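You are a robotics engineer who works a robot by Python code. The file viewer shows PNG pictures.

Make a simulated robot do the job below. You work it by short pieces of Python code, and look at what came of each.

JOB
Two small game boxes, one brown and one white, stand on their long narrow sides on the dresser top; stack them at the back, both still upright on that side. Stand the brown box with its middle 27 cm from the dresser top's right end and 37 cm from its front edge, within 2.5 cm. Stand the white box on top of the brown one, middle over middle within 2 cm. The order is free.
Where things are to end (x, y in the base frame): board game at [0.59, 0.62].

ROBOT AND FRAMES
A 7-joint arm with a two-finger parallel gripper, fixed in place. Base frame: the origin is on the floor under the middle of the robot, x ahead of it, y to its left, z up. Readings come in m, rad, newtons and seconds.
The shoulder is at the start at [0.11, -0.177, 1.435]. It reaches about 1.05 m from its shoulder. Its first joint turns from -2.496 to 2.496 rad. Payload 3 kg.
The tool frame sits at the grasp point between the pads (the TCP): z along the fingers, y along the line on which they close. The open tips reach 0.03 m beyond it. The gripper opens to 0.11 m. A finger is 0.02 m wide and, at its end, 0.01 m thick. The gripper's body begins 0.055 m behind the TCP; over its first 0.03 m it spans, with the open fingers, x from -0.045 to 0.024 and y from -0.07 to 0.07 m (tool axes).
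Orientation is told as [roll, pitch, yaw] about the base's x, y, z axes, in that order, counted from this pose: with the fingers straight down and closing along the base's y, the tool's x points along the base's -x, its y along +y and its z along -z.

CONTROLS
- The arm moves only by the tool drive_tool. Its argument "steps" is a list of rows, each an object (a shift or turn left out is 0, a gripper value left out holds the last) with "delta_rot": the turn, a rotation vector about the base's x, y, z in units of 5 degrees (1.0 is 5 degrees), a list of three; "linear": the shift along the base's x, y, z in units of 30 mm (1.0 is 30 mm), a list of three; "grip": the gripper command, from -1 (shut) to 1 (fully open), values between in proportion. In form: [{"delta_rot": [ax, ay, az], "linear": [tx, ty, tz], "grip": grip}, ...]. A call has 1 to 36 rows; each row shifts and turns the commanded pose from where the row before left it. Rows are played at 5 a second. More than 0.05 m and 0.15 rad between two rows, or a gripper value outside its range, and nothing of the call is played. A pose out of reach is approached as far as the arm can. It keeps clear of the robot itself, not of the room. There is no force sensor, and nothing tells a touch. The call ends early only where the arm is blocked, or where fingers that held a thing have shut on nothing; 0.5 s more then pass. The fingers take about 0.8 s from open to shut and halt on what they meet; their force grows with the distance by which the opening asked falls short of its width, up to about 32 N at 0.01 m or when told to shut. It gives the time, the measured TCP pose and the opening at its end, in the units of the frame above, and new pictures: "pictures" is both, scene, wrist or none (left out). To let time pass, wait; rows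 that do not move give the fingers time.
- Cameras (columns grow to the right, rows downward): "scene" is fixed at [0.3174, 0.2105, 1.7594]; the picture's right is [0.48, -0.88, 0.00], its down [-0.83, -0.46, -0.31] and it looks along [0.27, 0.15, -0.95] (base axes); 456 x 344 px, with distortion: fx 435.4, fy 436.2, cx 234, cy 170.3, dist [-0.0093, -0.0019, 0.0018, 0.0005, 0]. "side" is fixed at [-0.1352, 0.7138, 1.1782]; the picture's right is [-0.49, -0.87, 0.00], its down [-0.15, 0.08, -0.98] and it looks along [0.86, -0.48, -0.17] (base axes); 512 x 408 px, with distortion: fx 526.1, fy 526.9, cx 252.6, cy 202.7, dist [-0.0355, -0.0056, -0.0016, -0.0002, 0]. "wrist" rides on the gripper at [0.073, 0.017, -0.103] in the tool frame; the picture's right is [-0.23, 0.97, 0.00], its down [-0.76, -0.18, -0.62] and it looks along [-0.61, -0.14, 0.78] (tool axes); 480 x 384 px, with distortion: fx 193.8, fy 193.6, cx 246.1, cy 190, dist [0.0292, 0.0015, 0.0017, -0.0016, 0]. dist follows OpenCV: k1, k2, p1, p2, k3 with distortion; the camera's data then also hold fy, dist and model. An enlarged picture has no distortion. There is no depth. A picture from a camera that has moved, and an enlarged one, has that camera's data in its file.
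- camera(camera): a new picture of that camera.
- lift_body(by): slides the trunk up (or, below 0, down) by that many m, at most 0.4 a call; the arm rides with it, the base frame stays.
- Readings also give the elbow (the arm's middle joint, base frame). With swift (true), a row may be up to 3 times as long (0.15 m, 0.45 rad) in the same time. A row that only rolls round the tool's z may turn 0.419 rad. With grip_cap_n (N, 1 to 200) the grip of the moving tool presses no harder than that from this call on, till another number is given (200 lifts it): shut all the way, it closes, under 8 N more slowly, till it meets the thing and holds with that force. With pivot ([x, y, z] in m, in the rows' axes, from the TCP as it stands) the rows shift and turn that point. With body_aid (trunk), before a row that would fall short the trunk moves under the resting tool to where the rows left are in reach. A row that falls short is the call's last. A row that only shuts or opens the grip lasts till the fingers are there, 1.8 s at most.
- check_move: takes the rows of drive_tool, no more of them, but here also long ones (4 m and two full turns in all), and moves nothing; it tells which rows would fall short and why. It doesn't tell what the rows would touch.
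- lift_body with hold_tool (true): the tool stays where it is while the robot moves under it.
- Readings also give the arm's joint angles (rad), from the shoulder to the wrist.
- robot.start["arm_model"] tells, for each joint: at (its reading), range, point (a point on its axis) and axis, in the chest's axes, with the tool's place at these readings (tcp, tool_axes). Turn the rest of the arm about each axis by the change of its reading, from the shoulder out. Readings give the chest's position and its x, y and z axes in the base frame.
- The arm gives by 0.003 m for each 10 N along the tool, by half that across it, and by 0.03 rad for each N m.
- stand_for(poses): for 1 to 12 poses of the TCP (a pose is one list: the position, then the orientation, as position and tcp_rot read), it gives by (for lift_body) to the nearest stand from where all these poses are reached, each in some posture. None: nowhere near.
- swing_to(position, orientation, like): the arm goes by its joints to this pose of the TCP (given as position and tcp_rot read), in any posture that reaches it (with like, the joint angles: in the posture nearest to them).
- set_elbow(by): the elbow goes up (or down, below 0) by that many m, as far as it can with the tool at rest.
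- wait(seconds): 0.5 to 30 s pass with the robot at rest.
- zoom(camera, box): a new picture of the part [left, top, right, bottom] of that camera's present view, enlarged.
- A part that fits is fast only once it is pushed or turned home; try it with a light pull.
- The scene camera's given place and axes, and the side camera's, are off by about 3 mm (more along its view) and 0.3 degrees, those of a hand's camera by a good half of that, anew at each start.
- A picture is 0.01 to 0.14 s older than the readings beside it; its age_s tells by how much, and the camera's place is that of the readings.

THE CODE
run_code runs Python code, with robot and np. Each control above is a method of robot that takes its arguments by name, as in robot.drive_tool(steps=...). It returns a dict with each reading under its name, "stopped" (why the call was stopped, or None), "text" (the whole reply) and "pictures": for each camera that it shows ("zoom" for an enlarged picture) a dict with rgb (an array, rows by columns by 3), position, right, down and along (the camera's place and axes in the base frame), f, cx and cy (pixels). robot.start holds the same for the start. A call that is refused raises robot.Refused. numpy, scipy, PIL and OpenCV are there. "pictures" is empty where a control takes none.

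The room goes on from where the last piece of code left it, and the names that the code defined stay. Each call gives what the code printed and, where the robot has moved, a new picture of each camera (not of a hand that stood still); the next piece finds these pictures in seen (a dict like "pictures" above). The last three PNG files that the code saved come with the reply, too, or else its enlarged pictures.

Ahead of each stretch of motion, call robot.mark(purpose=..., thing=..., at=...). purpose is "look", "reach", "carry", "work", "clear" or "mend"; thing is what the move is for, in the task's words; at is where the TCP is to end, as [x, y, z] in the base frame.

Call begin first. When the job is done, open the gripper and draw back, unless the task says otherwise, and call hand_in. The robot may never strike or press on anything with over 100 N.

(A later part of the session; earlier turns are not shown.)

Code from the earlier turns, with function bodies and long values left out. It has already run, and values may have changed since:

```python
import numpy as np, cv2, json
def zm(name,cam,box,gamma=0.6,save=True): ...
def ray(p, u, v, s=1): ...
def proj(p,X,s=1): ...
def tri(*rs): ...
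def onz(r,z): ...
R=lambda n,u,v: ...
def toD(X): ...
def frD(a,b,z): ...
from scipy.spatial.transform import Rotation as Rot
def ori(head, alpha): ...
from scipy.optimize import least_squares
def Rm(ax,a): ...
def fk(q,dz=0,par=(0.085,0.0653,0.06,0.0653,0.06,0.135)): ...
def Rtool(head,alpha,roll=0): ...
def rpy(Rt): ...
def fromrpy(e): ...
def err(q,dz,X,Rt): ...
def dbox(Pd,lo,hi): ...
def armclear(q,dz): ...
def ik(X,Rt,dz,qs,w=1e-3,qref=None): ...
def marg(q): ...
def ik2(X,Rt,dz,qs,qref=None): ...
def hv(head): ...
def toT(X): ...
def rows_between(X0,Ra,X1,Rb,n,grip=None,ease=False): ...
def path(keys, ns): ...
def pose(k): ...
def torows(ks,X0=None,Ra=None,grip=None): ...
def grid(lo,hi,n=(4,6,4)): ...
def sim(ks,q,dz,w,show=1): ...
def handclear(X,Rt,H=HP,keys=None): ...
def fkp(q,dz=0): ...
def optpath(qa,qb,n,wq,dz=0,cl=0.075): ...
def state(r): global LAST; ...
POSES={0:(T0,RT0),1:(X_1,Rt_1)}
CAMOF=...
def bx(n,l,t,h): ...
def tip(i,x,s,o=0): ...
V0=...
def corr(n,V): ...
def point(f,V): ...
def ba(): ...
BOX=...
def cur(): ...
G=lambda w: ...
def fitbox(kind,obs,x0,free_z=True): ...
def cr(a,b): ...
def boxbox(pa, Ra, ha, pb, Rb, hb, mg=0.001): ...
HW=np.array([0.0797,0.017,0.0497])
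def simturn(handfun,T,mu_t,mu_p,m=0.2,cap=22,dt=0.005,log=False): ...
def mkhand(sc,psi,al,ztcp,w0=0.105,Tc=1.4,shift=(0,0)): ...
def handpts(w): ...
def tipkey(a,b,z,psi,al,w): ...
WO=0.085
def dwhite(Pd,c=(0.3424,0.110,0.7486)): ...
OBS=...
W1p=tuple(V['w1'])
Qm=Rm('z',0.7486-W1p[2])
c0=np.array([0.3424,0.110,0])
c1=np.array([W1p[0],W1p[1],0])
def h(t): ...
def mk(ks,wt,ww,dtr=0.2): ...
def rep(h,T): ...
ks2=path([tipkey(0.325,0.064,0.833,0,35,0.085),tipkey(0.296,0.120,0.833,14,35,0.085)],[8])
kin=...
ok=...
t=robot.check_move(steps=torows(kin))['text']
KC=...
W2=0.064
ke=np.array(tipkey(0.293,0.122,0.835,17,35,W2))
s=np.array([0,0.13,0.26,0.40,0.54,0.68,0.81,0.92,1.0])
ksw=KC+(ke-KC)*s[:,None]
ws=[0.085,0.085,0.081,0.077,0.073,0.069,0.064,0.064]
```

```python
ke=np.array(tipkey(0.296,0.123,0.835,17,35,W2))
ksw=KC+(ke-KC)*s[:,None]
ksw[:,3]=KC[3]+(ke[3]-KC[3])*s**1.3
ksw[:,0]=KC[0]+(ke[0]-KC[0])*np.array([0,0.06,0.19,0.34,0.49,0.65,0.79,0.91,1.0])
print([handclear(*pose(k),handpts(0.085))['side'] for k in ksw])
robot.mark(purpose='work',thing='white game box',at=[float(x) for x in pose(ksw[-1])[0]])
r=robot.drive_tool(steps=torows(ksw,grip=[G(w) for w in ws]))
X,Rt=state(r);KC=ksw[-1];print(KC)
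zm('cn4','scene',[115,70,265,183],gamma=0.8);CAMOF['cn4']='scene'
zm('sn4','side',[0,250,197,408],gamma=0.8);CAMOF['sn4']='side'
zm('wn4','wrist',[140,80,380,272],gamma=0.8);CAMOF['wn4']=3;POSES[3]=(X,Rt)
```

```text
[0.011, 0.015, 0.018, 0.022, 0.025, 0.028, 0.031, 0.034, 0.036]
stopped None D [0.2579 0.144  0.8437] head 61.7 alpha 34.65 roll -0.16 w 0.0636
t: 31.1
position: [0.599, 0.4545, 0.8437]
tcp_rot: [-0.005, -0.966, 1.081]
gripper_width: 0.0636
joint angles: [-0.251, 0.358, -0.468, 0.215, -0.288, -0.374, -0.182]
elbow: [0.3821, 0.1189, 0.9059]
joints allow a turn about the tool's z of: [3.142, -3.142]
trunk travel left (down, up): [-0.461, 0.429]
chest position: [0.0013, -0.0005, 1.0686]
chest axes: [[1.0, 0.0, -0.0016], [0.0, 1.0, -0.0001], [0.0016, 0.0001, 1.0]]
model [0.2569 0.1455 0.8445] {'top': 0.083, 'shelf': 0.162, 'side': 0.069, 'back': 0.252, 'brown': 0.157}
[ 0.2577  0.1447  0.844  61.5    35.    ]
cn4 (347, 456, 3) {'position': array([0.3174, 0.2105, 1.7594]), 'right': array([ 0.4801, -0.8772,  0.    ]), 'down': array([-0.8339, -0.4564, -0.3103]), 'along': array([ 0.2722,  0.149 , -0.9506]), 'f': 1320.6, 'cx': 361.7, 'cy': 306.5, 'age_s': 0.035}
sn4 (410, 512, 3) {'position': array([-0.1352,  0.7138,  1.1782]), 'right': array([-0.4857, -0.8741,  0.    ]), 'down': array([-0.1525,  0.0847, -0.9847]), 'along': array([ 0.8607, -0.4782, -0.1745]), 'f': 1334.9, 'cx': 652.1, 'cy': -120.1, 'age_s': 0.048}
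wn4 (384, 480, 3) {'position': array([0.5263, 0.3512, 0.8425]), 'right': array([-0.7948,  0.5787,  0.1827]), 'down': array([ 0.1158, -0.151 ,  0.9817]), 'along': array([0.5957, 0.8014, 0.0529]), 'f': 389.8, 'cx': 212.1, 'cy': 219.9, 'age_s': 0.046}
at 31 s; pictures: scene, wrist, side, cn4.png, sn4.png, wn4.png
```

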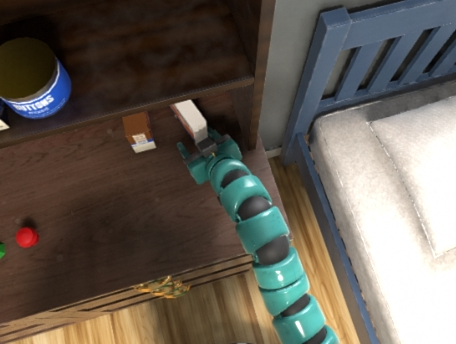

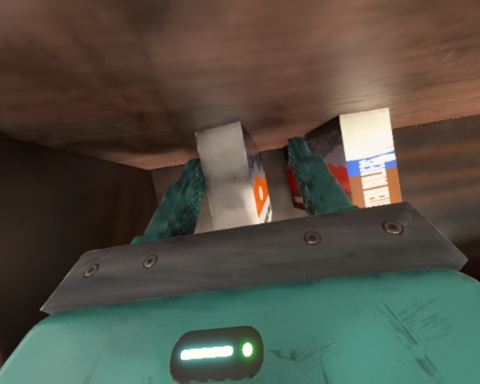

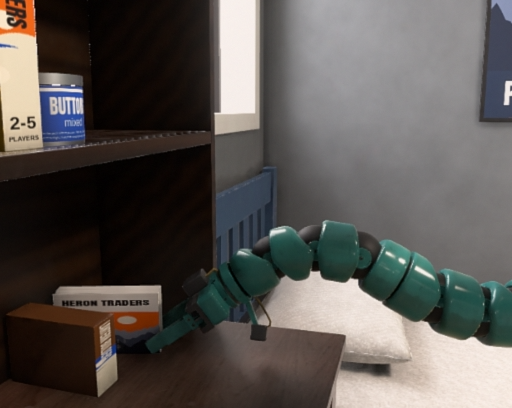

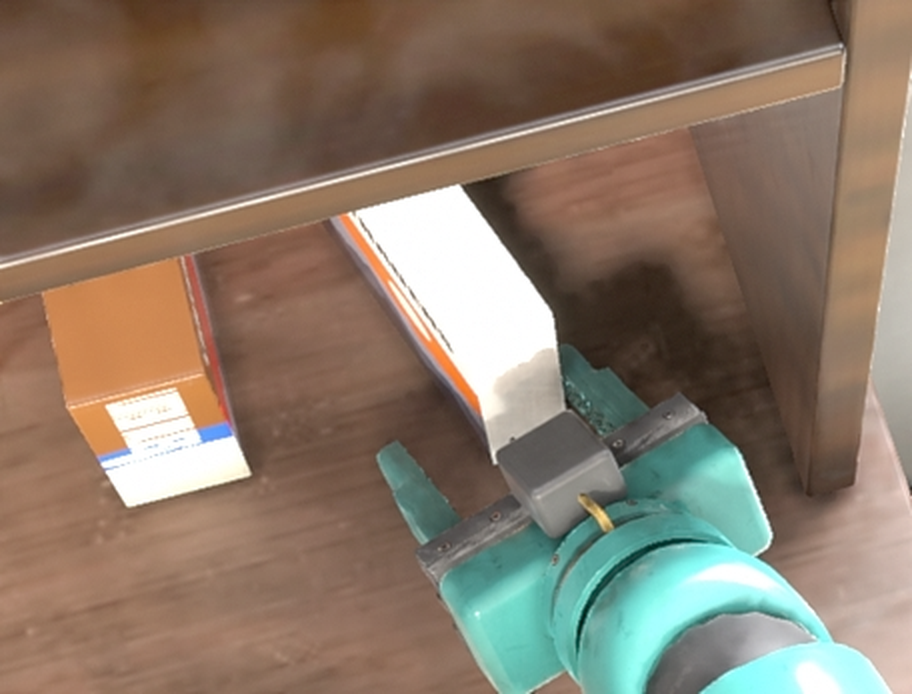

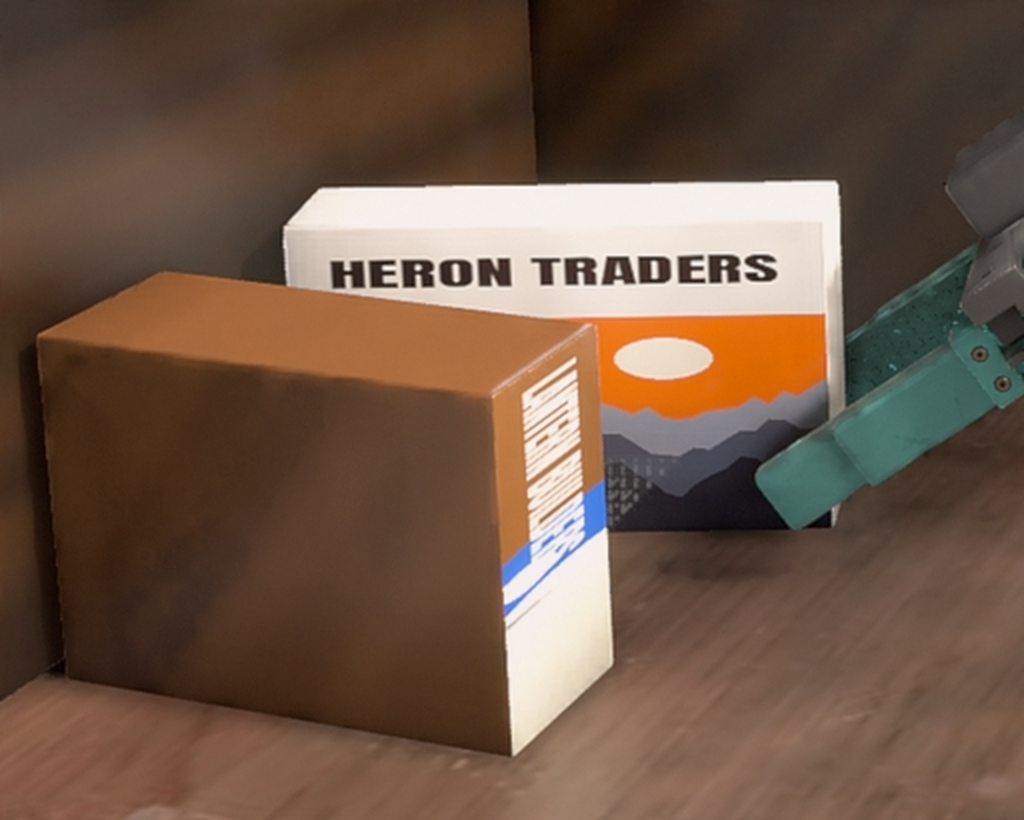

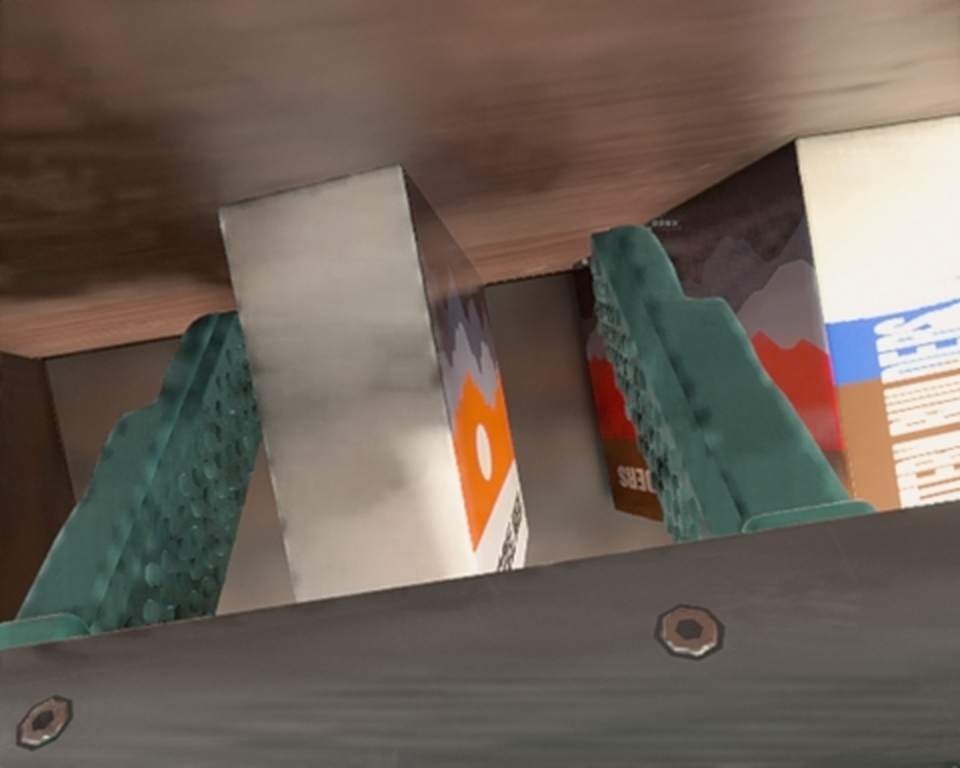

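```python
OBS+=[(bx('w2',1,-1,1),'sn4',319,187),(bx('w2',1,1,1),'sn4',282,229),(bx('w2',-1,-1,1),'sn4',839,180),(bx('w2',-1,1,1),'sn4',822,221),(bx('w2',-1,1,0),'sn4',832,528),
(bx('w2',-1,-1,1),'cn4',553,313),(bx('w2',-1,1,0),'cn4',493,465),
(bx('w2',-1,1,0),'wn4',401,164),(bx('w2',-1,-1,0),'wn4',218,208),(bx('b1',-1,-1,0),'wn4',795,139),(bx('b1',1,-1,1),'wn4',615,509)]
V0['w2']=(np.array([.351,.159,.31]),[1]*3)
V=ba()
W2p=tuple(V['w2']);ph=np.degrees(W2p[2]);print(ph)
for l in(-1,1):
    for t in(1,-1): print(l,t,toD(point(bx('w2',l,t,1),V)))
print('back',[toD(onz(ray(corr(n,V),u,v,2),V['zt'][0])) for n,u,v in [('sn4',0,700),('sn4',62,661),('ww',958,276),('ww',548,652),('wn4',485,286),('wn4',572,269)]])
E=0.033;AL=24;ZG=0.866;OFF=0.0795-E
kg=(W2p[0]-OFF*np.cos(W2p[2]),W2p[1]-OFF*np.sin(W2p[2]),ZG,44.5+ph,AL)
km=(kg[0]-0.033*np.cos(W2p[2])-0.005*np.sin(W2p[2]),kg[1]-0.033*np.sin(W2p[2])+0.005*np.cos(W2p[2]),0.851,44.5+ph,31.5)
kgr=path([KC,km,kg],[2,3])
kca=path([kg,(kg[0]-0.012,kg[1],ZG+0.04,44.5+ph-2,AL),(0.288,0.165,ZG+0.112,44.5+8,AL),(0.295,0.25,ZG+0.118,45.5,AL),(0.302,0.2665,ZG+0.111,44.5,AL)],[3,4,5,3])
q=np.array(LAST['joint angles'])
for i,k in enumerate(list(kgr)+list(kca)):
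    Xk,Rk=pose(k);q,e=ik(Xk,Rk,-0.28,q);H=handpts(0.064 if i<len(kgr) else 0.034)
    y=np.radians(k[3]-44.5);cb=np.array([k[0]+OFF*np.cos(y),k[1]+OFF*np.sin(y),k[2]-ZG+0.8505]);Bp=grid(-HW,HW,(9,3,5))@Rm('z',y).T+cb
    print(k.round(3),q.round(2),round(e,4),list(armclear(q,-0.28).values()),list(handclear(Xk,Rk,H).values()),dwhite(toD(H@Rk.T+Xk),W2p).min().round(4) if i<len(kgr) else [round(float(dbox(Bp,*BOX[n]).min()),3) for n in('back','brown')])
print(robot.check_move(steps=torows(kgr)+torows(kca)+torows([kca[-1],(0.312,0.2665,ZG+0.098,44.5,AL)]))['text'])
```

```text
side [-0.0018  0.0007  0.0024 -0.0027  0.0024  0.0004] [0.0021 0.0017 0.0023 0.0018 0.0023 0.001 ]
scene [-0.0003  0.0001 -0.0006  0.0017  0.0017 -0.0011] [0.0019 0.0019 0.0025 0.002  0.002  0.0021]
wrist [ 0.0012 -0.0017  0.0031 -0.0005  0.0004  0.0001] [0.0004 0.0006 0.0009 0.0017 0.0019 0.0016]
tip [0.0557 0.0297] [0.0002 0.0008]
zt [0.8008] [0.0009]
b [0.1391 0.0491 0.0991] [0.0005 0.0003 0.0004]
w [0.1592 0.0344 0.0991] [0.0005 0.0004 0.0004]
b0 [0.114  0.0289 0.0027] [0.0008 0.0007 0.003 ]
w0 [0.3417 0.109  0.7485] [0.0011 0.0008 0.0034]
corner [ 0.0009 -0.002   0.    ] [0.001  0.0012 1.    ]
pin [0.2251 0.0353 0.    ] [0.001  0.0009 1.    ]
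pout [0.2252 0.0171 0.    ] [0.001  0.0008 1.    ]
shelf [0.2246 0.037  1.1203] [0.001  0.0009 0.0012]
p0 [ 0.0004 -0.0006 -0.      0.0002 -0.0007  0.0001] [0.0009 0.0009 0.0008 0.0015 0.0018 0.0017]
p1 [-0.0002 -0.0003  0.0006  0.0001  0.0006 -0.0001] [0.0007 0.0007 0.0007 0.0016 0.0018 0.0016]
w1 [0.3599 0.1334 0.632 ] [0.0012 0.0008 0.0066]
b1 [ 0.3626  0.2659 -0.0009] [0.0011 0.0009 0.004 ]
p2 [-0.0001  0.0005 -0.001  -0.0007  0.0002 -0.    ] [0.0009 0.0008 0.0008 0.002  0.002  0.002 ]
w2 [0.3523 0.1594 0.3288] [0.0012 0.0009 0.0077]
p3 [-0.0008  0.0002  0.0003  0.0008  0.0001  0.0001] [0.0009 0.0008 0.0007 0.002  0.0019 0.0019]
rms 1.8434876438301526 [((('box', 'w0', 1, 1, 0), 'ww', 708, 339), np.float64(7.5))]
18.837178847622646
-1 1 [0.2713 0.15   0.8999]
-1 -1 [0.2825 0.1174 0.8999]
1 1 [0.422  0.2014 0.8999]
1 -1 [0.4332 0.1688 0.8999]
back [array([0.4412, 0.3048, 0.8008]), array([0.4401, 0.283 , 0.8008]), array([0.4392, 0.2293, 0.8008]), array([0.4411, 0.0845, 0.8008]), array([0.4509, 0.2098, 0.8008]), array([0.443 , 0.245 , 0.8008])]
[ 0.258  0.145  0.844 61.5   35.   ] [-0.25  0.36 -0.46  0.21 -0.28 -0.37 -0.17] 0.0 [0.083, 0.161, 0.068, 0.251, 0.156] [0.019, 0.184, 0.037, 0.142, 0.053] -0.0011
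[ 0.266  0.14   0.847 62.74  33.396] [-0.24  0.37 -0.45  0.2  -0.22 -0.36 -0.2 ] 0.0 [0.084, 0.159, 0.057, 0.244, 0.156] [0.022, 0.182, 0.029, 0.132, 0.055] 0.0053
[ 0.275  0.138  0.851 63.337 31.5  ] [-0.24  0.38 -0.44  0.19 -0.16 -0.33 -0.21] 0.0 [0.084, 0.156, 0.05, 0.237, 0.154] [0.024, 0.18, 0.024, 0.123, 0.056] 0.01
[ 0.286  0.139  0.855 63.337 29.307] [-0.25  0.39 -0.42  0.17 -0.12 -0.31 -0.21] 0.0 [0.083, 0.155, 0.044, 0.229, 0.149] [0.023, 0.178, 0.021, 0.112, 0.055] 0.0129
[ 0.296  0.141  0.86  63.337 26.803] [-0.27  0.4  -0.4   0.16 -0.08 -0.28 -0.21] 0.0 [0.083, 0.153, 0.04, 0.221, 0.144] [0.021, 0.176, 0.019, 0.101, 0.054] 0.0148
[ 0.308  0.144  0.866 63.337 24.   ] [-0.29  0.41 -0.38  0.14 -0.03 -0.25 -0.21] 0.0 [0.083, 0.152, 0.038, 0.211, 0.136] [0.019, 0.173, 0.021, 0.089, 0.05] 0.0122
[ 0.308  0.144  0.866 63.337 24.   ] [-0.29  0.41 -0.38  0.14 -0.03 -0.25 -0.21] 0.0 [0.083, 0.152, 0.038, 0.211, 0.136] [0.019, 0.173, 0.021, 0.094, 0.064] [0.008, 0.044]
[ 0.304  0.144  0.878 63.038 24.   ] [-0.29  0.41 -0.39  0.15 -0.06 -0.26 -0.2 ] 0.0 [0.095, 0.144, 0.041, 0.216, 0.14] [0.031, 0.161, 0.021, 0.099, 0.064] [0.012, 0.044]
[ 0.3    0.144  0.891 62.298 24.   ] [-0.29  0.4  -0.4   0.17 -0.1  -0.28 -0.18] 0.0 [0.106, 0.135, 0.045, 0.221, 0.145] [0.045, 0.148, 0.023, 0.103, 0.064] [0.016, 0.046]
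[ 0.296  0.144  0.906 61.337 24.   ] [-0.29  0.4  -0.41  0.18 -0.14 -0.3  -0.15] 0.0 [0.114, 0.124, 0.048, 0.225, 0.15] [0.059, 0.133, 0.026, 0.107, 0.065] [0.019, 0.048]
[ 0.293  0.146  0.925 59.719 24.   ] [-0.31  0.41 -0.41  0.2  -0.19 -0.32 -0.1 ] 0.0 [0.123, 0.109, 0.055, 0.229, 0.156] [0.079, 0.114, 0.031, 0.11, 0.066] [0.021, 0.049]
[ 0.291  0.151  0.948 57.283 24.   ] [-0.35  0.42 -0.41  0.21 -0.26 -0.34 -0.02] 0.0 [0.134, 0.091, 0.065, 0.233, 0.163] [0.102, 0.091, 0.04, 0.113, 0.068] [0.023, 0.05]
[ 0.289  0.157  0.968 54.666 24.   ] [-0.39  0.42 -0.4   0.22 -0.32 -0.35  0.05] 0.0 [0.143, 0.075, 0.077, 0.236, 0.169] [0.122, 0.071, 0.051, 0.116, 0.073] [0.025, 0.049]
[ 0.288  0.165  0.978 52.5   24.   ] [-0.43  0.43 -0.39  0.22 -0.38 -0.36  0.11] 0.0 [0.148, 0.067, 0.089, 0.237, 0.17] [0.131, 0.061, 0.062, 0.118, 0.075] [0.026, 0.048]
[ 0.288  0.178  0.98  50.748 24.   ] [-0.48  0.44 -0.38  0.22 -0.43 -0.36  0.17] 0.0 [0.15, 0.066, 0.103, 0.237, 0.164] [0.134, 0.059, 0.077, 0.118, 0.07] [0.025, 0.04]
[ 0.29   0.197  0.982 49.038 24.   ] [-0.54  0.45 -0.36  0.21 -0.48 -0.36  0.25] 0.0 [0.153, 0.064, 0.124, 0.236, 0.157] [0.135, 0.058, 0.098, 0.118, 0.064] [0.024, 0.027]
[ 0.291  0.218  0.983 47.503 24.   ] [-0.6   0.46 -0.34  0.19 -0.53 -0.36  0.33] 0.0 [0.158, 0.062, 0.147, 0.235, 0.151] [0.136, 0.056, 0.121, 0.117, 0.062] [0.023, 0.019]
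[ 0.293  0.237  0.984 46.279 24.   ] [-0.66  0.47 -0.32  0.18 -0.56 -0.36  0.41] 0.0 [0.163, 0.06, 0.167, 0.233, 0.148] [0.137, 0.056, 0.142, 0.116, 0.063] [0.021, 0.019]
[ 0.295  0.25   0.984 45.5   24.   ] [-0.71  0.48 -0.3   0.16 -0.58 -0.35  0.46] 0.0 [0.168, 0.059, 0.18, 0.231, 0.146] [0.137, 0.055, 0.156, 0.114, 0.063] [0.02, 0.019]
[ 0.297  0.258  0.983 45.013 24.   ] [-0.73  0.49 -0.29  0.15 -0.59 -0.35  0.49] 0.0 [0.17, 0.059, 0.188, 0.229, 0.144] [0.136, 0.056, 0.164, 0.112, 0.062] [0.018, 0.018]
[ 0.299  0.263  0.98  44.645 24.   ] [-0.76  0.49 -0.27  0.14 -0.6  -0.34  0.52] 0.0 [0.172, 0.06, 0.194, 0.227, 0.141] [0.134, 0.059, 0.17, 0.11, 0.06] [0.015, 0.016]
[ 0.302  0.266  0.977 44.5   24.   ] [-0.78  0.5  -0.26  0.13 -0.6  -0.33  0.54] 0.0 [0.172, 0.062, 0.197, 0.224, 0.136] [0.13, 0.062, 0.173, 0.108, 0.056] [0.013, 0.012]
every row is in reach
at 31 s; pictures: scene, wrist, side
```

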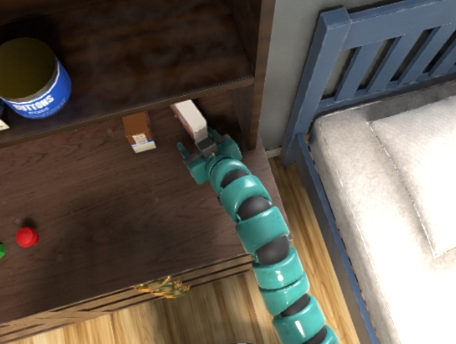

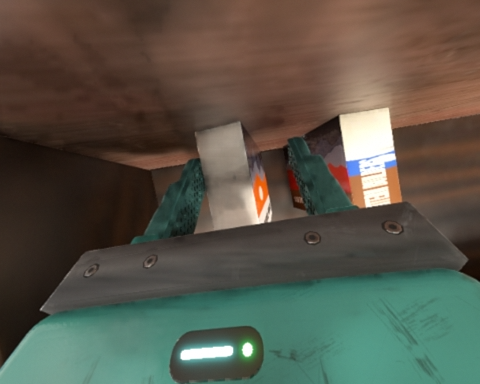

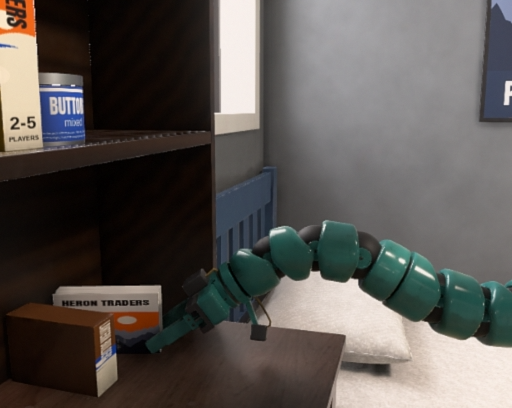

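```python
kgr2=kgr.copy();kgr2[1,0]-=0.002;kgr2[1,1]-=0.001
robot.mark(purpose='reach',thing='white game box',at=[float(x) for x in pose(kg)[0]])
r=robot.drive_tool(steps=torows(kgr2))
X,Rt=state(r);print(kg)
d=(X-pose(kg)[0])@Rt[:,1];print('lateral',d)
if abs(d)<0.003 and not r['stopped']:
    r=robot.drive_tool(steps=[{'grip':-1}],grip_cap_n=22)
    X,Rt=state(r)
zm('sn5','side',[0,250,197,408],gamma=0.8);CAMOF['sn5']='side'
```

```text
stopped None D [0.309  0.1427 0.8645] head 63.17 alpha 23.94 roll 0.14 w 0.0636
t: 32.5
position: [0.6364, 0.4894, 0.8645]
tcp_rot: [0.006, -1.153, 1.097]
gripper_width: 0.0636
joint angles: [-0.243, 0.426, -0.41, 0.115, -0.049, -0.227, -0.182]
elbow: [0.422, 0.12, 0.9247]
joints allow a turn about the tool's z of: [3.316, -2.967]
trunk travel left (down, up): [-0.461, 0.429]
chest position: [0.0016, -0.0004, 1.0687]
chest axes: [[1.0, 0.0, -0.0018], [0.0, 1.0, -0.0003], [0.0018, 0.0003, 1.0]]
model [0.3081 0.1444 0.8632] {'top': 0.08, 'shelf': 0.155, 'side': 0.039, 'back': 0.212, 'brown': 0.136}
(np.float64(0.3082419506169299), np.float64(0.1443979441741101), 0.866, np.float64(63.337178847622646), 24)
lateral -0.0018602890349070848
stopped None D [0.3091 0.1432 0.8648] head 63.14 alpha 23.71 roll 0.02 w 0.0347
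t: 34.4
position: [0.6361, 0.4898, 0.8648]
tcp_rot: [0.001, -1.157, 1.101]
gripper_width: 0.0347
joint angles: [-0.241, 0.424, -0.412, 0.115, -0.051, -0.225, -0.183]
elbow: [0.4243, 0.118, 0.921]
joints allow a turn about the tool's z of: [3.316, -2.967]
trunk travel left (down, up): [-0.461, 0.429]
chest position: [0.0016, -0.0004, 1.0686]
chest axes: [[1.0, 0.0, -0.0019], [0.0, 1.0, -0.0003], [0.0019, 0.0003, 1.0]]
model [0.3076 0.1454 0.8613] {'top': 0.078, 'shelf': 0.157, 'side': 0.04, 'back': 0.212, 'brown': 0.135}
sn5 (410, 512, 3) {'position': array([-0.1352,  0.7138,  1.1782]), 'right': array([-0.4857, -0.8741,  0.    ]), 'down': array([-0.1525,  0.0847, -0.9847]), 'along': array([ 0.8607, -0.4782, -0.1745]), 'f': 1334.9, 'cx': 652.1, 'cy': -120.1, 'age_s': 0.054}
at 34 s; pictures: scene, wrist, side, sn5.png
```

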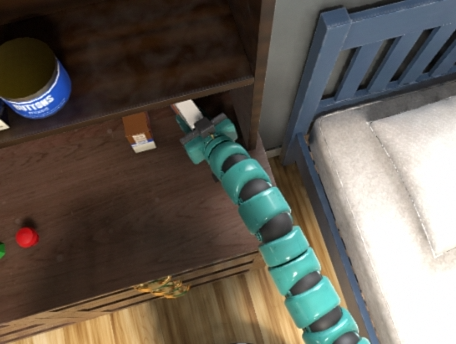

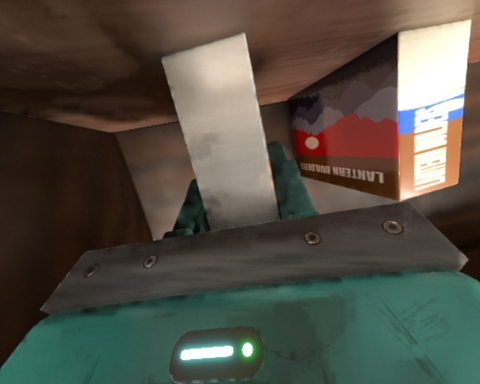

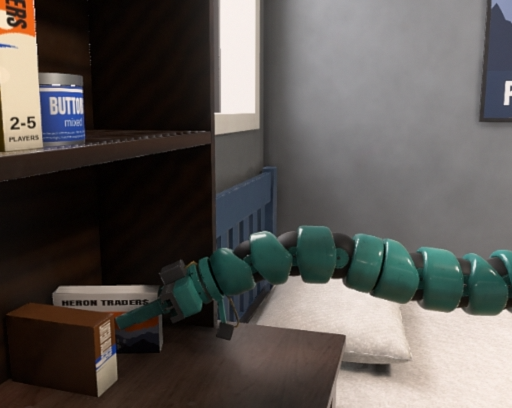

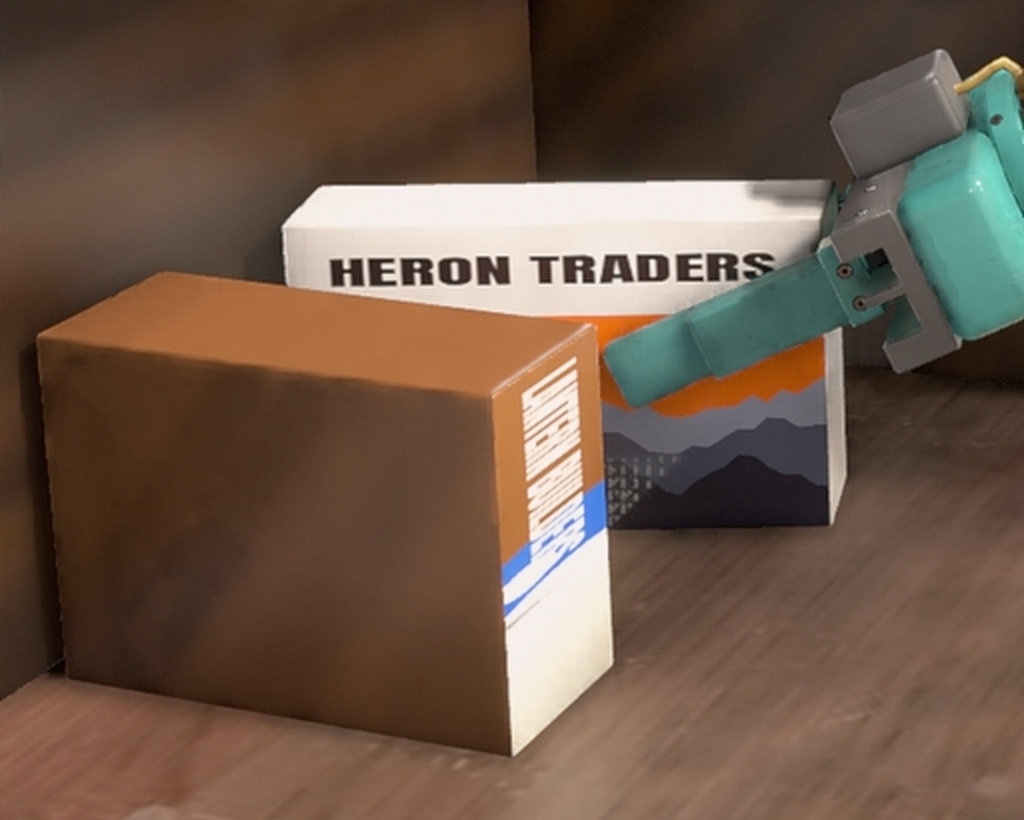

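```python
WG2=seen['wrist']
robot.mark(purpose='carry',thing='white game box',at=[float(x) for x in frD(0.3095,0.2665,ZG+0.099)])
r=robot.drive_tool(steps=torows(kca))
X,Rt=state(r);KC=kca[-1];print(KC)
zm('sn6','side',[0,215,240,408],gamma=0.8);CAMOF['sn6']='side'
zm('wn6','wrist',[100,0,340,192],gamma=0.8);CAMOF['wn6']=4;POSES[4]=(X,Rt)
```

```text
stopped None D [0.3038 0.2644 0.9765] head 44.72 alpha 24.05 roll -0.12 w 0.0347
t: 38.2
position: [0.5474, 0.5725, 0.9765]
tcp_rot: [-0.005, -1.151, 0.785]
gripper_width: 0.0347
joint angles: [-0.761, 0.497, -0.272, 0.129, -0.6, -0.332, 0.543]
elbow: [0.3213, 0.2307, 0.9992]
joints allow a turn about the tool's z of: [2.618, -4.014]
trunk travel left (down, up): [-0.461, 0.429]
chest position: [0.0015, 0.0007, 1.0693]
chest axes: [[1.0, 0.0, -0.0014], [0.0, 1.0, -0.0009], [0.0014, 0.0009, 1.0]]
model [0.3024 0.2649 0.9744] {'top': 0.172, 'shelf': 0.063, 'side': 0.195, 'back': 0.224, 'brown': 0.134}
[ 0.302   0.2665  0.977  44.5    24.    ]
sn6 (410, 512, 3) {'position': array([-0.1352,  0.7138,  1.1782]), 'right': array([-0.4857, -0.8741,  0.    ]), 'down': array([-0.1525,  0.0847, -0.9847]), 'along': array([ 0.8607, -0.4782, -0.1745]), 'f': 1097.0, 'cx': 536.6, 'cy': -25.6, 'age_s': 0.043}
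wn6 (384, 480, 3) {'position': array([0.4471, 0.4977, 0.9518]), 'right': array([-0.6193,  0.7574,  0.2071]), 'down': array([-0.0612, -0.3095,  0.9489]), 'along': array([0.7828, 0.575 , 0.238 ]), 'f': 393.0, 'cx': 290.4, 'cy': 378.2, 'age_s': 0.042}
at 38 s; pictures: scene, wrist, side, sn6.png, wn6.png
```

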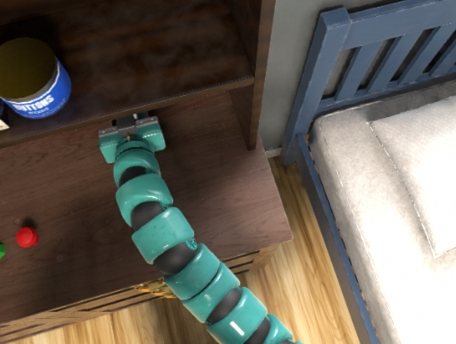

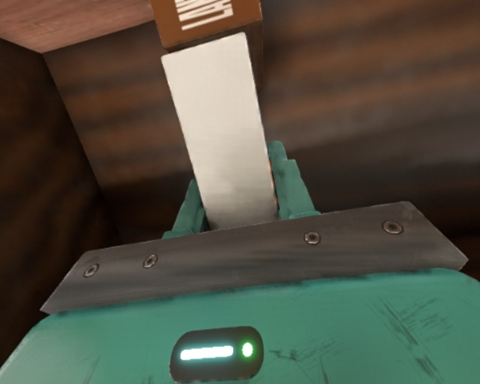

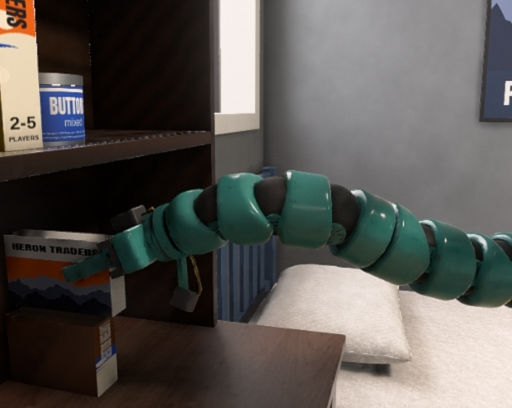

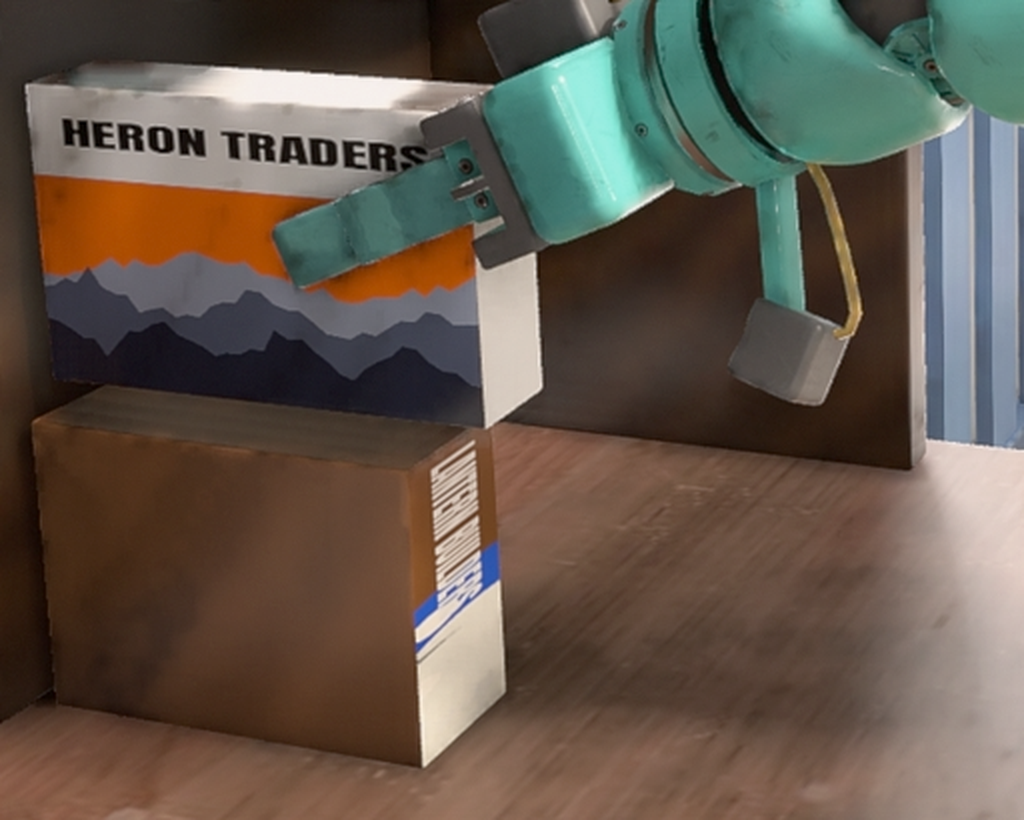

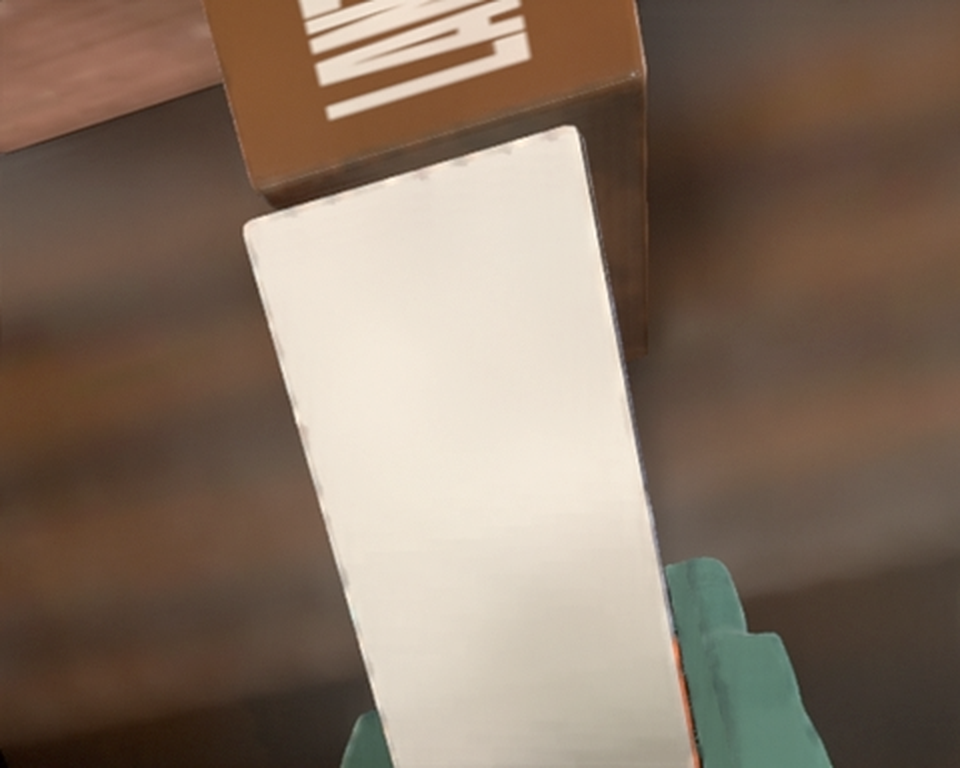

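```python
OBS+=[(bx('w3',1,1,1),'sn6',24,83),(bx('w3',1,-1,1),'sn6',93,61),(bx('w3',1,1,0),'sn6',53,379),(bx('w3',-1,1,0),'sn6',486,431),(bx('w3',-1,-1,0),'sn6',544,387),
(bx('w3',-1,1,0),'wn6',577,122),(bx('w3',-1,-1,0),'wn6',241,223),
(bx('b1',-1,-1,1),'wn6',255,192),(bx('b1',-1,1,1),'wn6',644,71),(bx('b1',1,1,1),'wn6',647,353),
(bx('b1',1,1,1),'sn6',31,421),(bx('b1',-1,1,1),'sn6',406,472),(bx('b1',-1,1,0),'sn6',423,769),(bx('b1',-1,-1,0),'sn6',507,691)]
V0['w3']=(np.array([.349,.266,0,0.912]),[1]*4)
V=ba()
print(V['w3']-np.r_[V['b1'],V['zt'][0]+V['b'][2]])
```

```text
side [-0.0015  0.0008  0.0027 -0.0028  0.002   0.0003] [0.0019 0.0016 0.002  0.0017 0.0022 0.0009]
scene [-0.0003  0.0003 -0.0006  0.002   0.0019 -0.0016] [0.0019 0.0019 0.0024 0.002  0.002  0.0021]
wrist [ 0.0011 -0.0018  0.003  -0.0007  0.0013 -0.0001] [0.0004 0.0006 0.0008 0.0016 0.0019 0.0016]
tip [0.0557 0.0297] [0.0002 0.0008]
zt [0.8007] [0.0009]
b [0.1392 0.0491 0.099 ] [0.0004 0.0003 0.0004]
w [0.1591 0.0343 0.099 ] [0.0005 0.0003 0.0003]
b0 [0.1141 0.0287 0.0033] [0.0009 0.0007 0.003 ]
w0 [0.3417 0.1091 0.7492] [0.001  0.0007 0.0033]
corner [ 0.001  -0.0022  0.    ] [0.001  0.0012 1.    ]
pin [0.2252 0.0352 0.    ] [0.001  0.0008 1.    ]
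pout [ 0.2253  0.017  -0.    ] [0.001  0.0008 1.    ]
shelf [0.2247 0.037  1.1201] [0.001  0.0009 0.0011]
p0 [ 0.0006 -0.0006 -0.0002 -0.0003 -0.0006  0.0001] [0.0009 0.0009 0.0008 0.0015 0.0018 0.0017]
p1 [-0.0001 -0.0003  0.0005  0.0002  0.0006 -0.0001] [0.0007 0.0007 0.0006 0.0016 0.0018 0.0016]
w1 [0.3599 0.1333 0.6394] [0.0011 0.0008 0.007 ]
b1 [ 0.3625  0.2659 -0.0016] [0.001  0.0008 0.0033]
p2 [ 0.0004  0.0003 -0.0011 -0.0011  0.0002  0.0009] [0.001  0.0007 0.0007 0.0022 0.002  0.0023]
w2 [0.3522 0.1594 0.3298] [0.0011 0.0008 0.0077]
p3 [-0.0007  0.0002  0.0002  0.0007  0.0002 -0.    ] [0.0008 0.0008 0.0007 0.002  0.0019 0.0019]
w3 [0.3493 0.2662 0.0179 0.9129] [0.0012 0.0009 0.0067 0.0008]
p4 [ 0.0007  0.0002  0.0005  0.0005 -0.0002  0.0004] [0.0008 0.0007 0.0006 0.0019 0.0019 0.002 ]
rms 1.905000582176805 [((('box', 'w0', 1, 1, 0), 'ww', 708, 339), np.float64(7.1))]
[-0.0132  0.0004  0.0195  0.0132]
at 38 s; pictures: none, as the robot has not moved
```

```python
kp=path([KC,KC+np.array([0.006,-0.0002,-0.008,-0.45,-0.1]),KC+np.array([0.0065,-0.0002,-0.0138,-0.5,-0.1])],[2,2])
r=robot.drive_tool(steps=torows(kp))
X,Rt=state(r);KC=kp[-1];print(KC)
zm('sn7','side',[0,215,240,408],gamma=0.8);CAMOF['sn7']='side'
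zm('wn7','wrist',[100,0,340,192],gamma=0.8);CAMOF['wn7']=5;POSES[5]=(X,Rt)
```

```text
stopped None D [0.3091 0.2627 0.966 ] head 44.03 alpha 23.48 roll -0.11 w 0.0347
t: 39.2
position: [0.5523, 0.575, 0.966]
tcp_rot: [-0.005, -1.161, 0.773]
gripper_width: 0.0347
joint angles: [-0.785, 0.496, -0.253, 0.12, -0.618, -0.316, 0.572]
elbow: [0.3209, 0.2338, 0.9948]
joints allow a turn about the tool's z of: [2.618, -4.014]
trunk travel left (down, up): [-0.461, 0.429]
chest position: [0.0013, 0.0005, 1.0694]
chest axes: [[1.0, 0.0, -0.0012], [0.0, 1.0, -0.0006], [0.0012, 0.0006, 1.0]]
model [0.3086 0.2638 0.9658] {'top': 0.166, 'shelf': 0.07, 'side': 0.194, 'back': 0.218, 'brown': 0.123}
[ 0.3085  0.2663  0.9632 44.     23.9   ]
sn7 (410, 512, 3) {'position': array([-0.1352,  0.7138,  1.1782]), 'right': array([-0.4857, -0.8741,  0.    ]), 'down': array([-0.1525,  0.0847, -0.9847]), 'along': array([ 0.8607, -0.4782, -0.1745]), 'f': 1097.0, 'cx': 536.6, 'cy': -25.6, 'age_s': 0.04}
wn7 (384, 480, 3) {'position': array([0.4518, 0.502 , 0.9384]), 'right': array([-0.6135,  0.7617,  0.2082]), 'down': array([-0.0679, -0.3135,  0.9472]), 'along': array([0.7868, 0.567 , 0.2441]), 'f': 393.0, 'cx': 290.4, 'cy': 378.2, 'age_s': 0.039}
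at 39 s; pictures: scene, wrist, side, sn7.png, wn7.png
```

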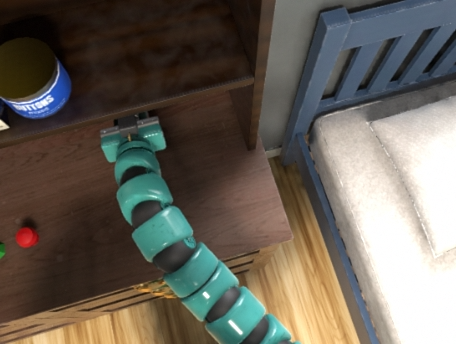

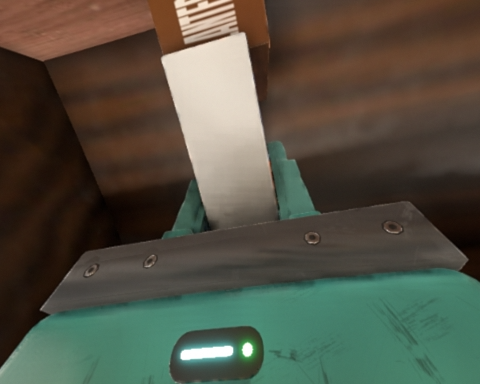

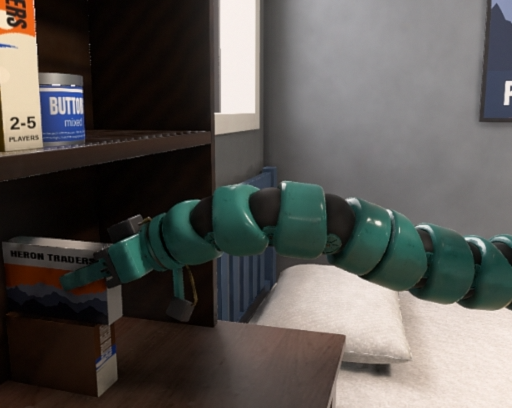

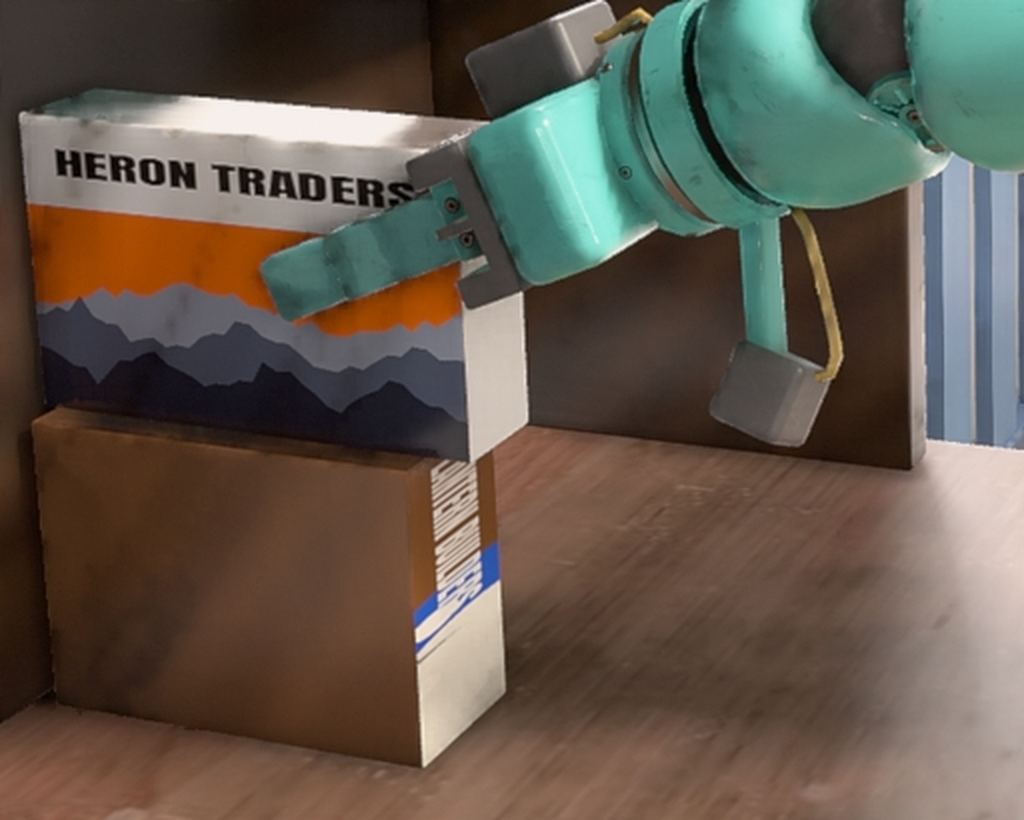

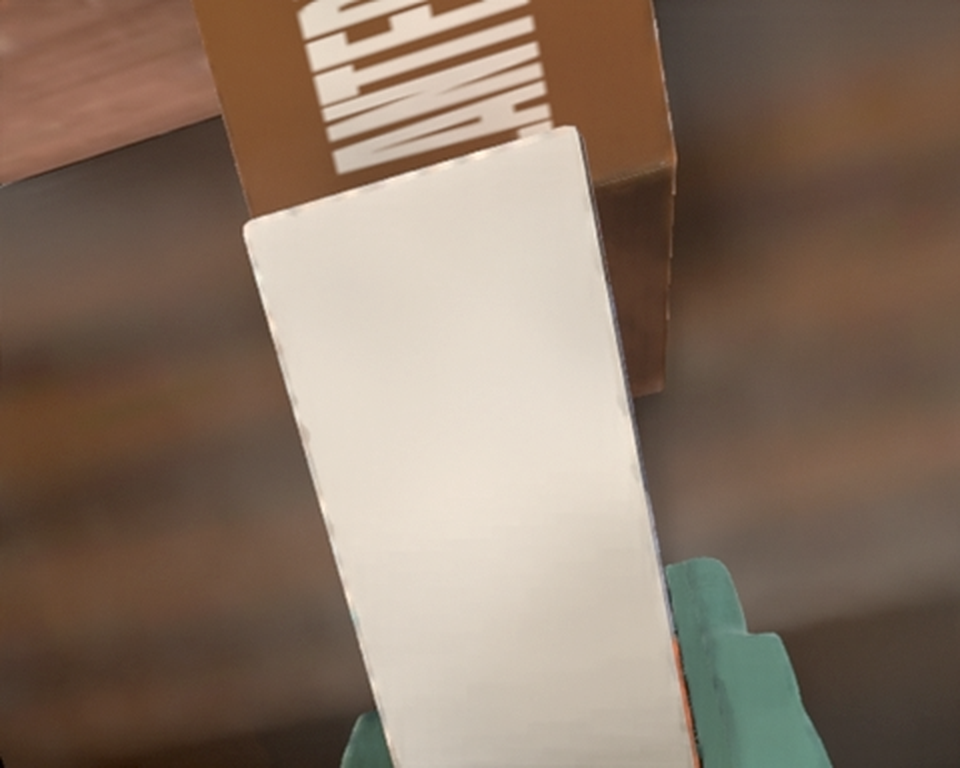

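```python
x=fitbox('w',[((1,1,1),'sn7',18,112,2),((1,-1,1),'sn7',88,88,2),((1,1,0),'sn7',46,403,2),((-1,1,0),'sn7',471,465,2),((-1,-1,0),'sn7',529,420,2)],[0.356,0.266,0,0.9])
kr=path([KC,(0.27,0.2665,0.966,44.0,23.9),(0.17,0.262,0.975,45,23.9),(0.15,0.26,0.977,45,23.9)],[3,4,2])
t=robot.check_move(steps=torows(kr))['text'];print(t)
if x[3]<0.902 and t.startswith('every'):
    robot.mark(purpose='clear',thing='white game box',at=[float(v) for v in pose(kr[-1])[0]])
    r=robot.drive_tool(steps=[{'grip':G(0.075)}]+torows(kr,grip=1.0))
    X,Rt=state(r)
    zm('sn8','side',[0,215,240,408],gamma=0.8);CAMOF['sn8']='side'
    zm('wn8','wrist',[110,0,290,144],gamma=0.8);CAMOF['wn8']=6;POSES[6]=(X,Rt)
    zm('cn8','scene',[80,85,200,176],gamma=0.8);CAMOF['cn8']='scene'
```

```text
[ 0.3539  0.2664 -0.0041  0.9025] [-1.1  0.2  4.8 -0.4 -3.3  2.7 -0.2 -2.9 -0.2  0.5]
every row is in reach
at 39 s; pictures: scene, wrist, side
```

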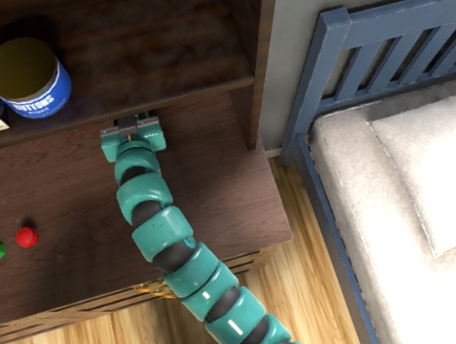

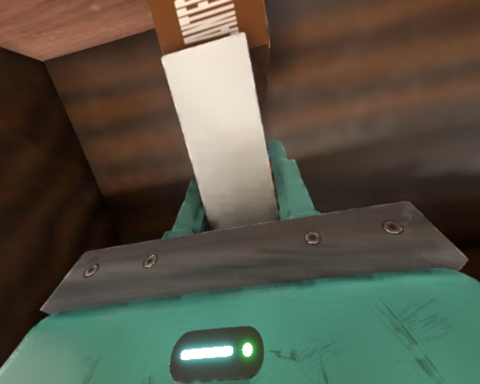

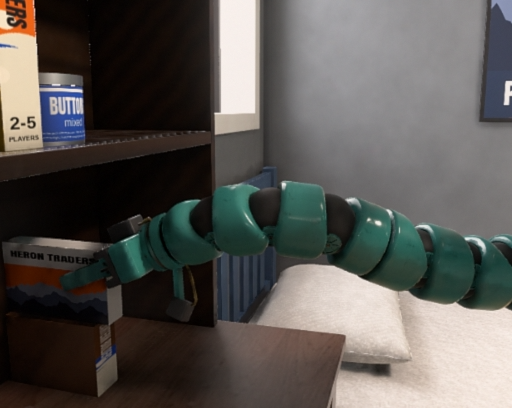

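```python
wo=[((1,1,1),'sn7',18,112),((1,-1,1),'sn7',88,88),((1,1,0),'sn7',46,403),((-1,1,0),'sn7',471,465),((-1,-1,0),'sn7',529,420),((-1,1,0),'wn7',577,123),((-1,-1,0),'wn7',241,224)]
bo=[((-1,1,1),'wn7',677,158),((1,1,1),'wn7',663,391)]
def wp(x,c):
    L,T,H=V['w'];return x[:3]+Rot.from_euler('xyz',x[3:6]).as_matrix()@np.array([c[0]*L/2,c[1]*T/2,c[2]*H])
def f(x):
    VV=dict(V);VV['p5']=x[6:]
    return np.concatenate([(proj(corr(n,VV),frD(*wp(x,c)),2)[0]-[u,v])/1.5 for c,n,u,v in wo]+[(proj(corr(n,VV),point(bx('b1',*c),V),2)[0]-[u,v])/2 for c,n,u,v in bo]+[x[6:9]/0.0015,x[9:]/0.003,[x[3]/0.005]])
s_=least_squares(f,np.r_[0.356,0.266,0.9,np.zeros(9)],x_scale=0.01);x=s_.x
print(x,np.degrees(x[3:6]),s_.fun.round(1))
print('bottom over brown near end',wp(x,(-0.8,0,0)),'far end',wp(x,(0.95,0,0)),'brown top',V['zt'][0]+V['b'][2])
```

```text
[ 0.3561  0.2636  0.9014 -0.0049 -0.0052  0.0017  0.0012  0.0004  0.0012
 -0.0021  0.0004  0.0023] [-0.2816 -0.2974  0.0985] [-0.4  0.5  3.  -0.2 -2.1  1.1 -0.1 -2.  -0.7  0.1 -0.1 -0.7  0.1  0.5
 -0.3  0.7  0.6 -1.   0.8  0.3  0.8 -0.7  0.1  0.8 -1. ]
bottom over brown near end [0.2924 0.2635 0.901 ] far end [0.4316 0.2637 0.9018] brown top 0.899715744969576
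at 39 s; pictures: none, as the robot has not moved
```

```python
k1=KC+np.array([0,0,-0.001,0,0.15])
kr=path([k1,(0.27,0.2665,0.965,44.0,24),(0.17,0.262,0.975,45,24),(0.15,0.26,0.977,45,24)],[3,4,2])
robot.mark(purpose='clear',thing='white game box',at=[float(v) for v in pose(kr[-1])[0]])
r=robot.drive_tool(steps=torows([KC,k1])+[{'grip':G(0.075)}]+torows(kr,grip=1.0))
X,Rt=state(r)
zm('sn8','side',[0,215,240,408],gamma=0.8);CAMOF['sn8']='side'
zm('wn8','wrist',[110,0,290,144],gamma=0.8);CAMOF['wn8']=6;POSES[6]=(X,Rt)
zm('cn8','scene',[80,85,200,176],gamma=0.8);CAMOF['cn8']='scene'
```

```text
stopped None D [0.1492 0.2571 0.9753] head 44.9 alpha 23.65 roll -0.16 w 0.1101
t: 42.6
position: [0.4422, 0.459, 0.9753]
tcp_rot: [-0.007, -1.158, 0.79]
gripper_width: 0.1101
joint angles: [-0.878, 0.311, -0.461, 0.403, -1.004, -0.457, 0.019]
elbow: [0.1804, 0.1934, 0.9181]
joints allow a turn about the tool's z of: [2.967, -2.967]
trunk travel left (down, up): [-0.461, 0.429]
chest position: [0.0012, 0.0009, 1.0693]
chest axes: [[1.0, 0.0, -0.0008], [0.0, 1.0, -0.0005], [0.0008, 0.0005, 1.0]]
model [0.1493 0.2585 0.9759] {'top': 0.192, 'shelf': 0.181, 'side': 0.26, 'back': 0.377, 'brown': 0.259}
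sn8 (410, 512, 3) {'position': array([-0.1352,  0.7138,  1.1782]), 'right': array([-0.4857, -0.8741,  0.    ]), 'down': array([-0.1525,  0.0847, -0.9847]), 'along': array([ 0.8607, -0.4782, -0.1745]), 'f': 1097.0, 'cx': 536.6, 'cy': -25.6, 'age_s': 0.046}
wn8 (384, 480, 3) {'position': array([0.3424, 0.3861, 0.9506]), 'right': array([-0.6241,  0.7537,  0.2058]), 'down': array([-0.0633, -0.3114,  0.9482]), 'along': array([0.7787, 0.5787, 0.2421]), 'f': 523.8, 'cx': 361.3, 'cy': 504.4, 'age_s': 0.045}
cn8 (347, 456, 3) {'position': array([0.3174, 0.2105, 1.7594]), 'right': array([ 0.4801, -0.8772,  0.    ]), 'down': array([-0.8339, -0.4564, -0.3103]), 'along': array([ 0.2722,  0.149 , -0.9506]), 'f': 1648.0, 'cx': 584.4, 'cy': 324.3, 'age_s': 0.034}
at 43 s; pictures: scene, wrist, side, sn8.png, wn8.png, cn8.png
```

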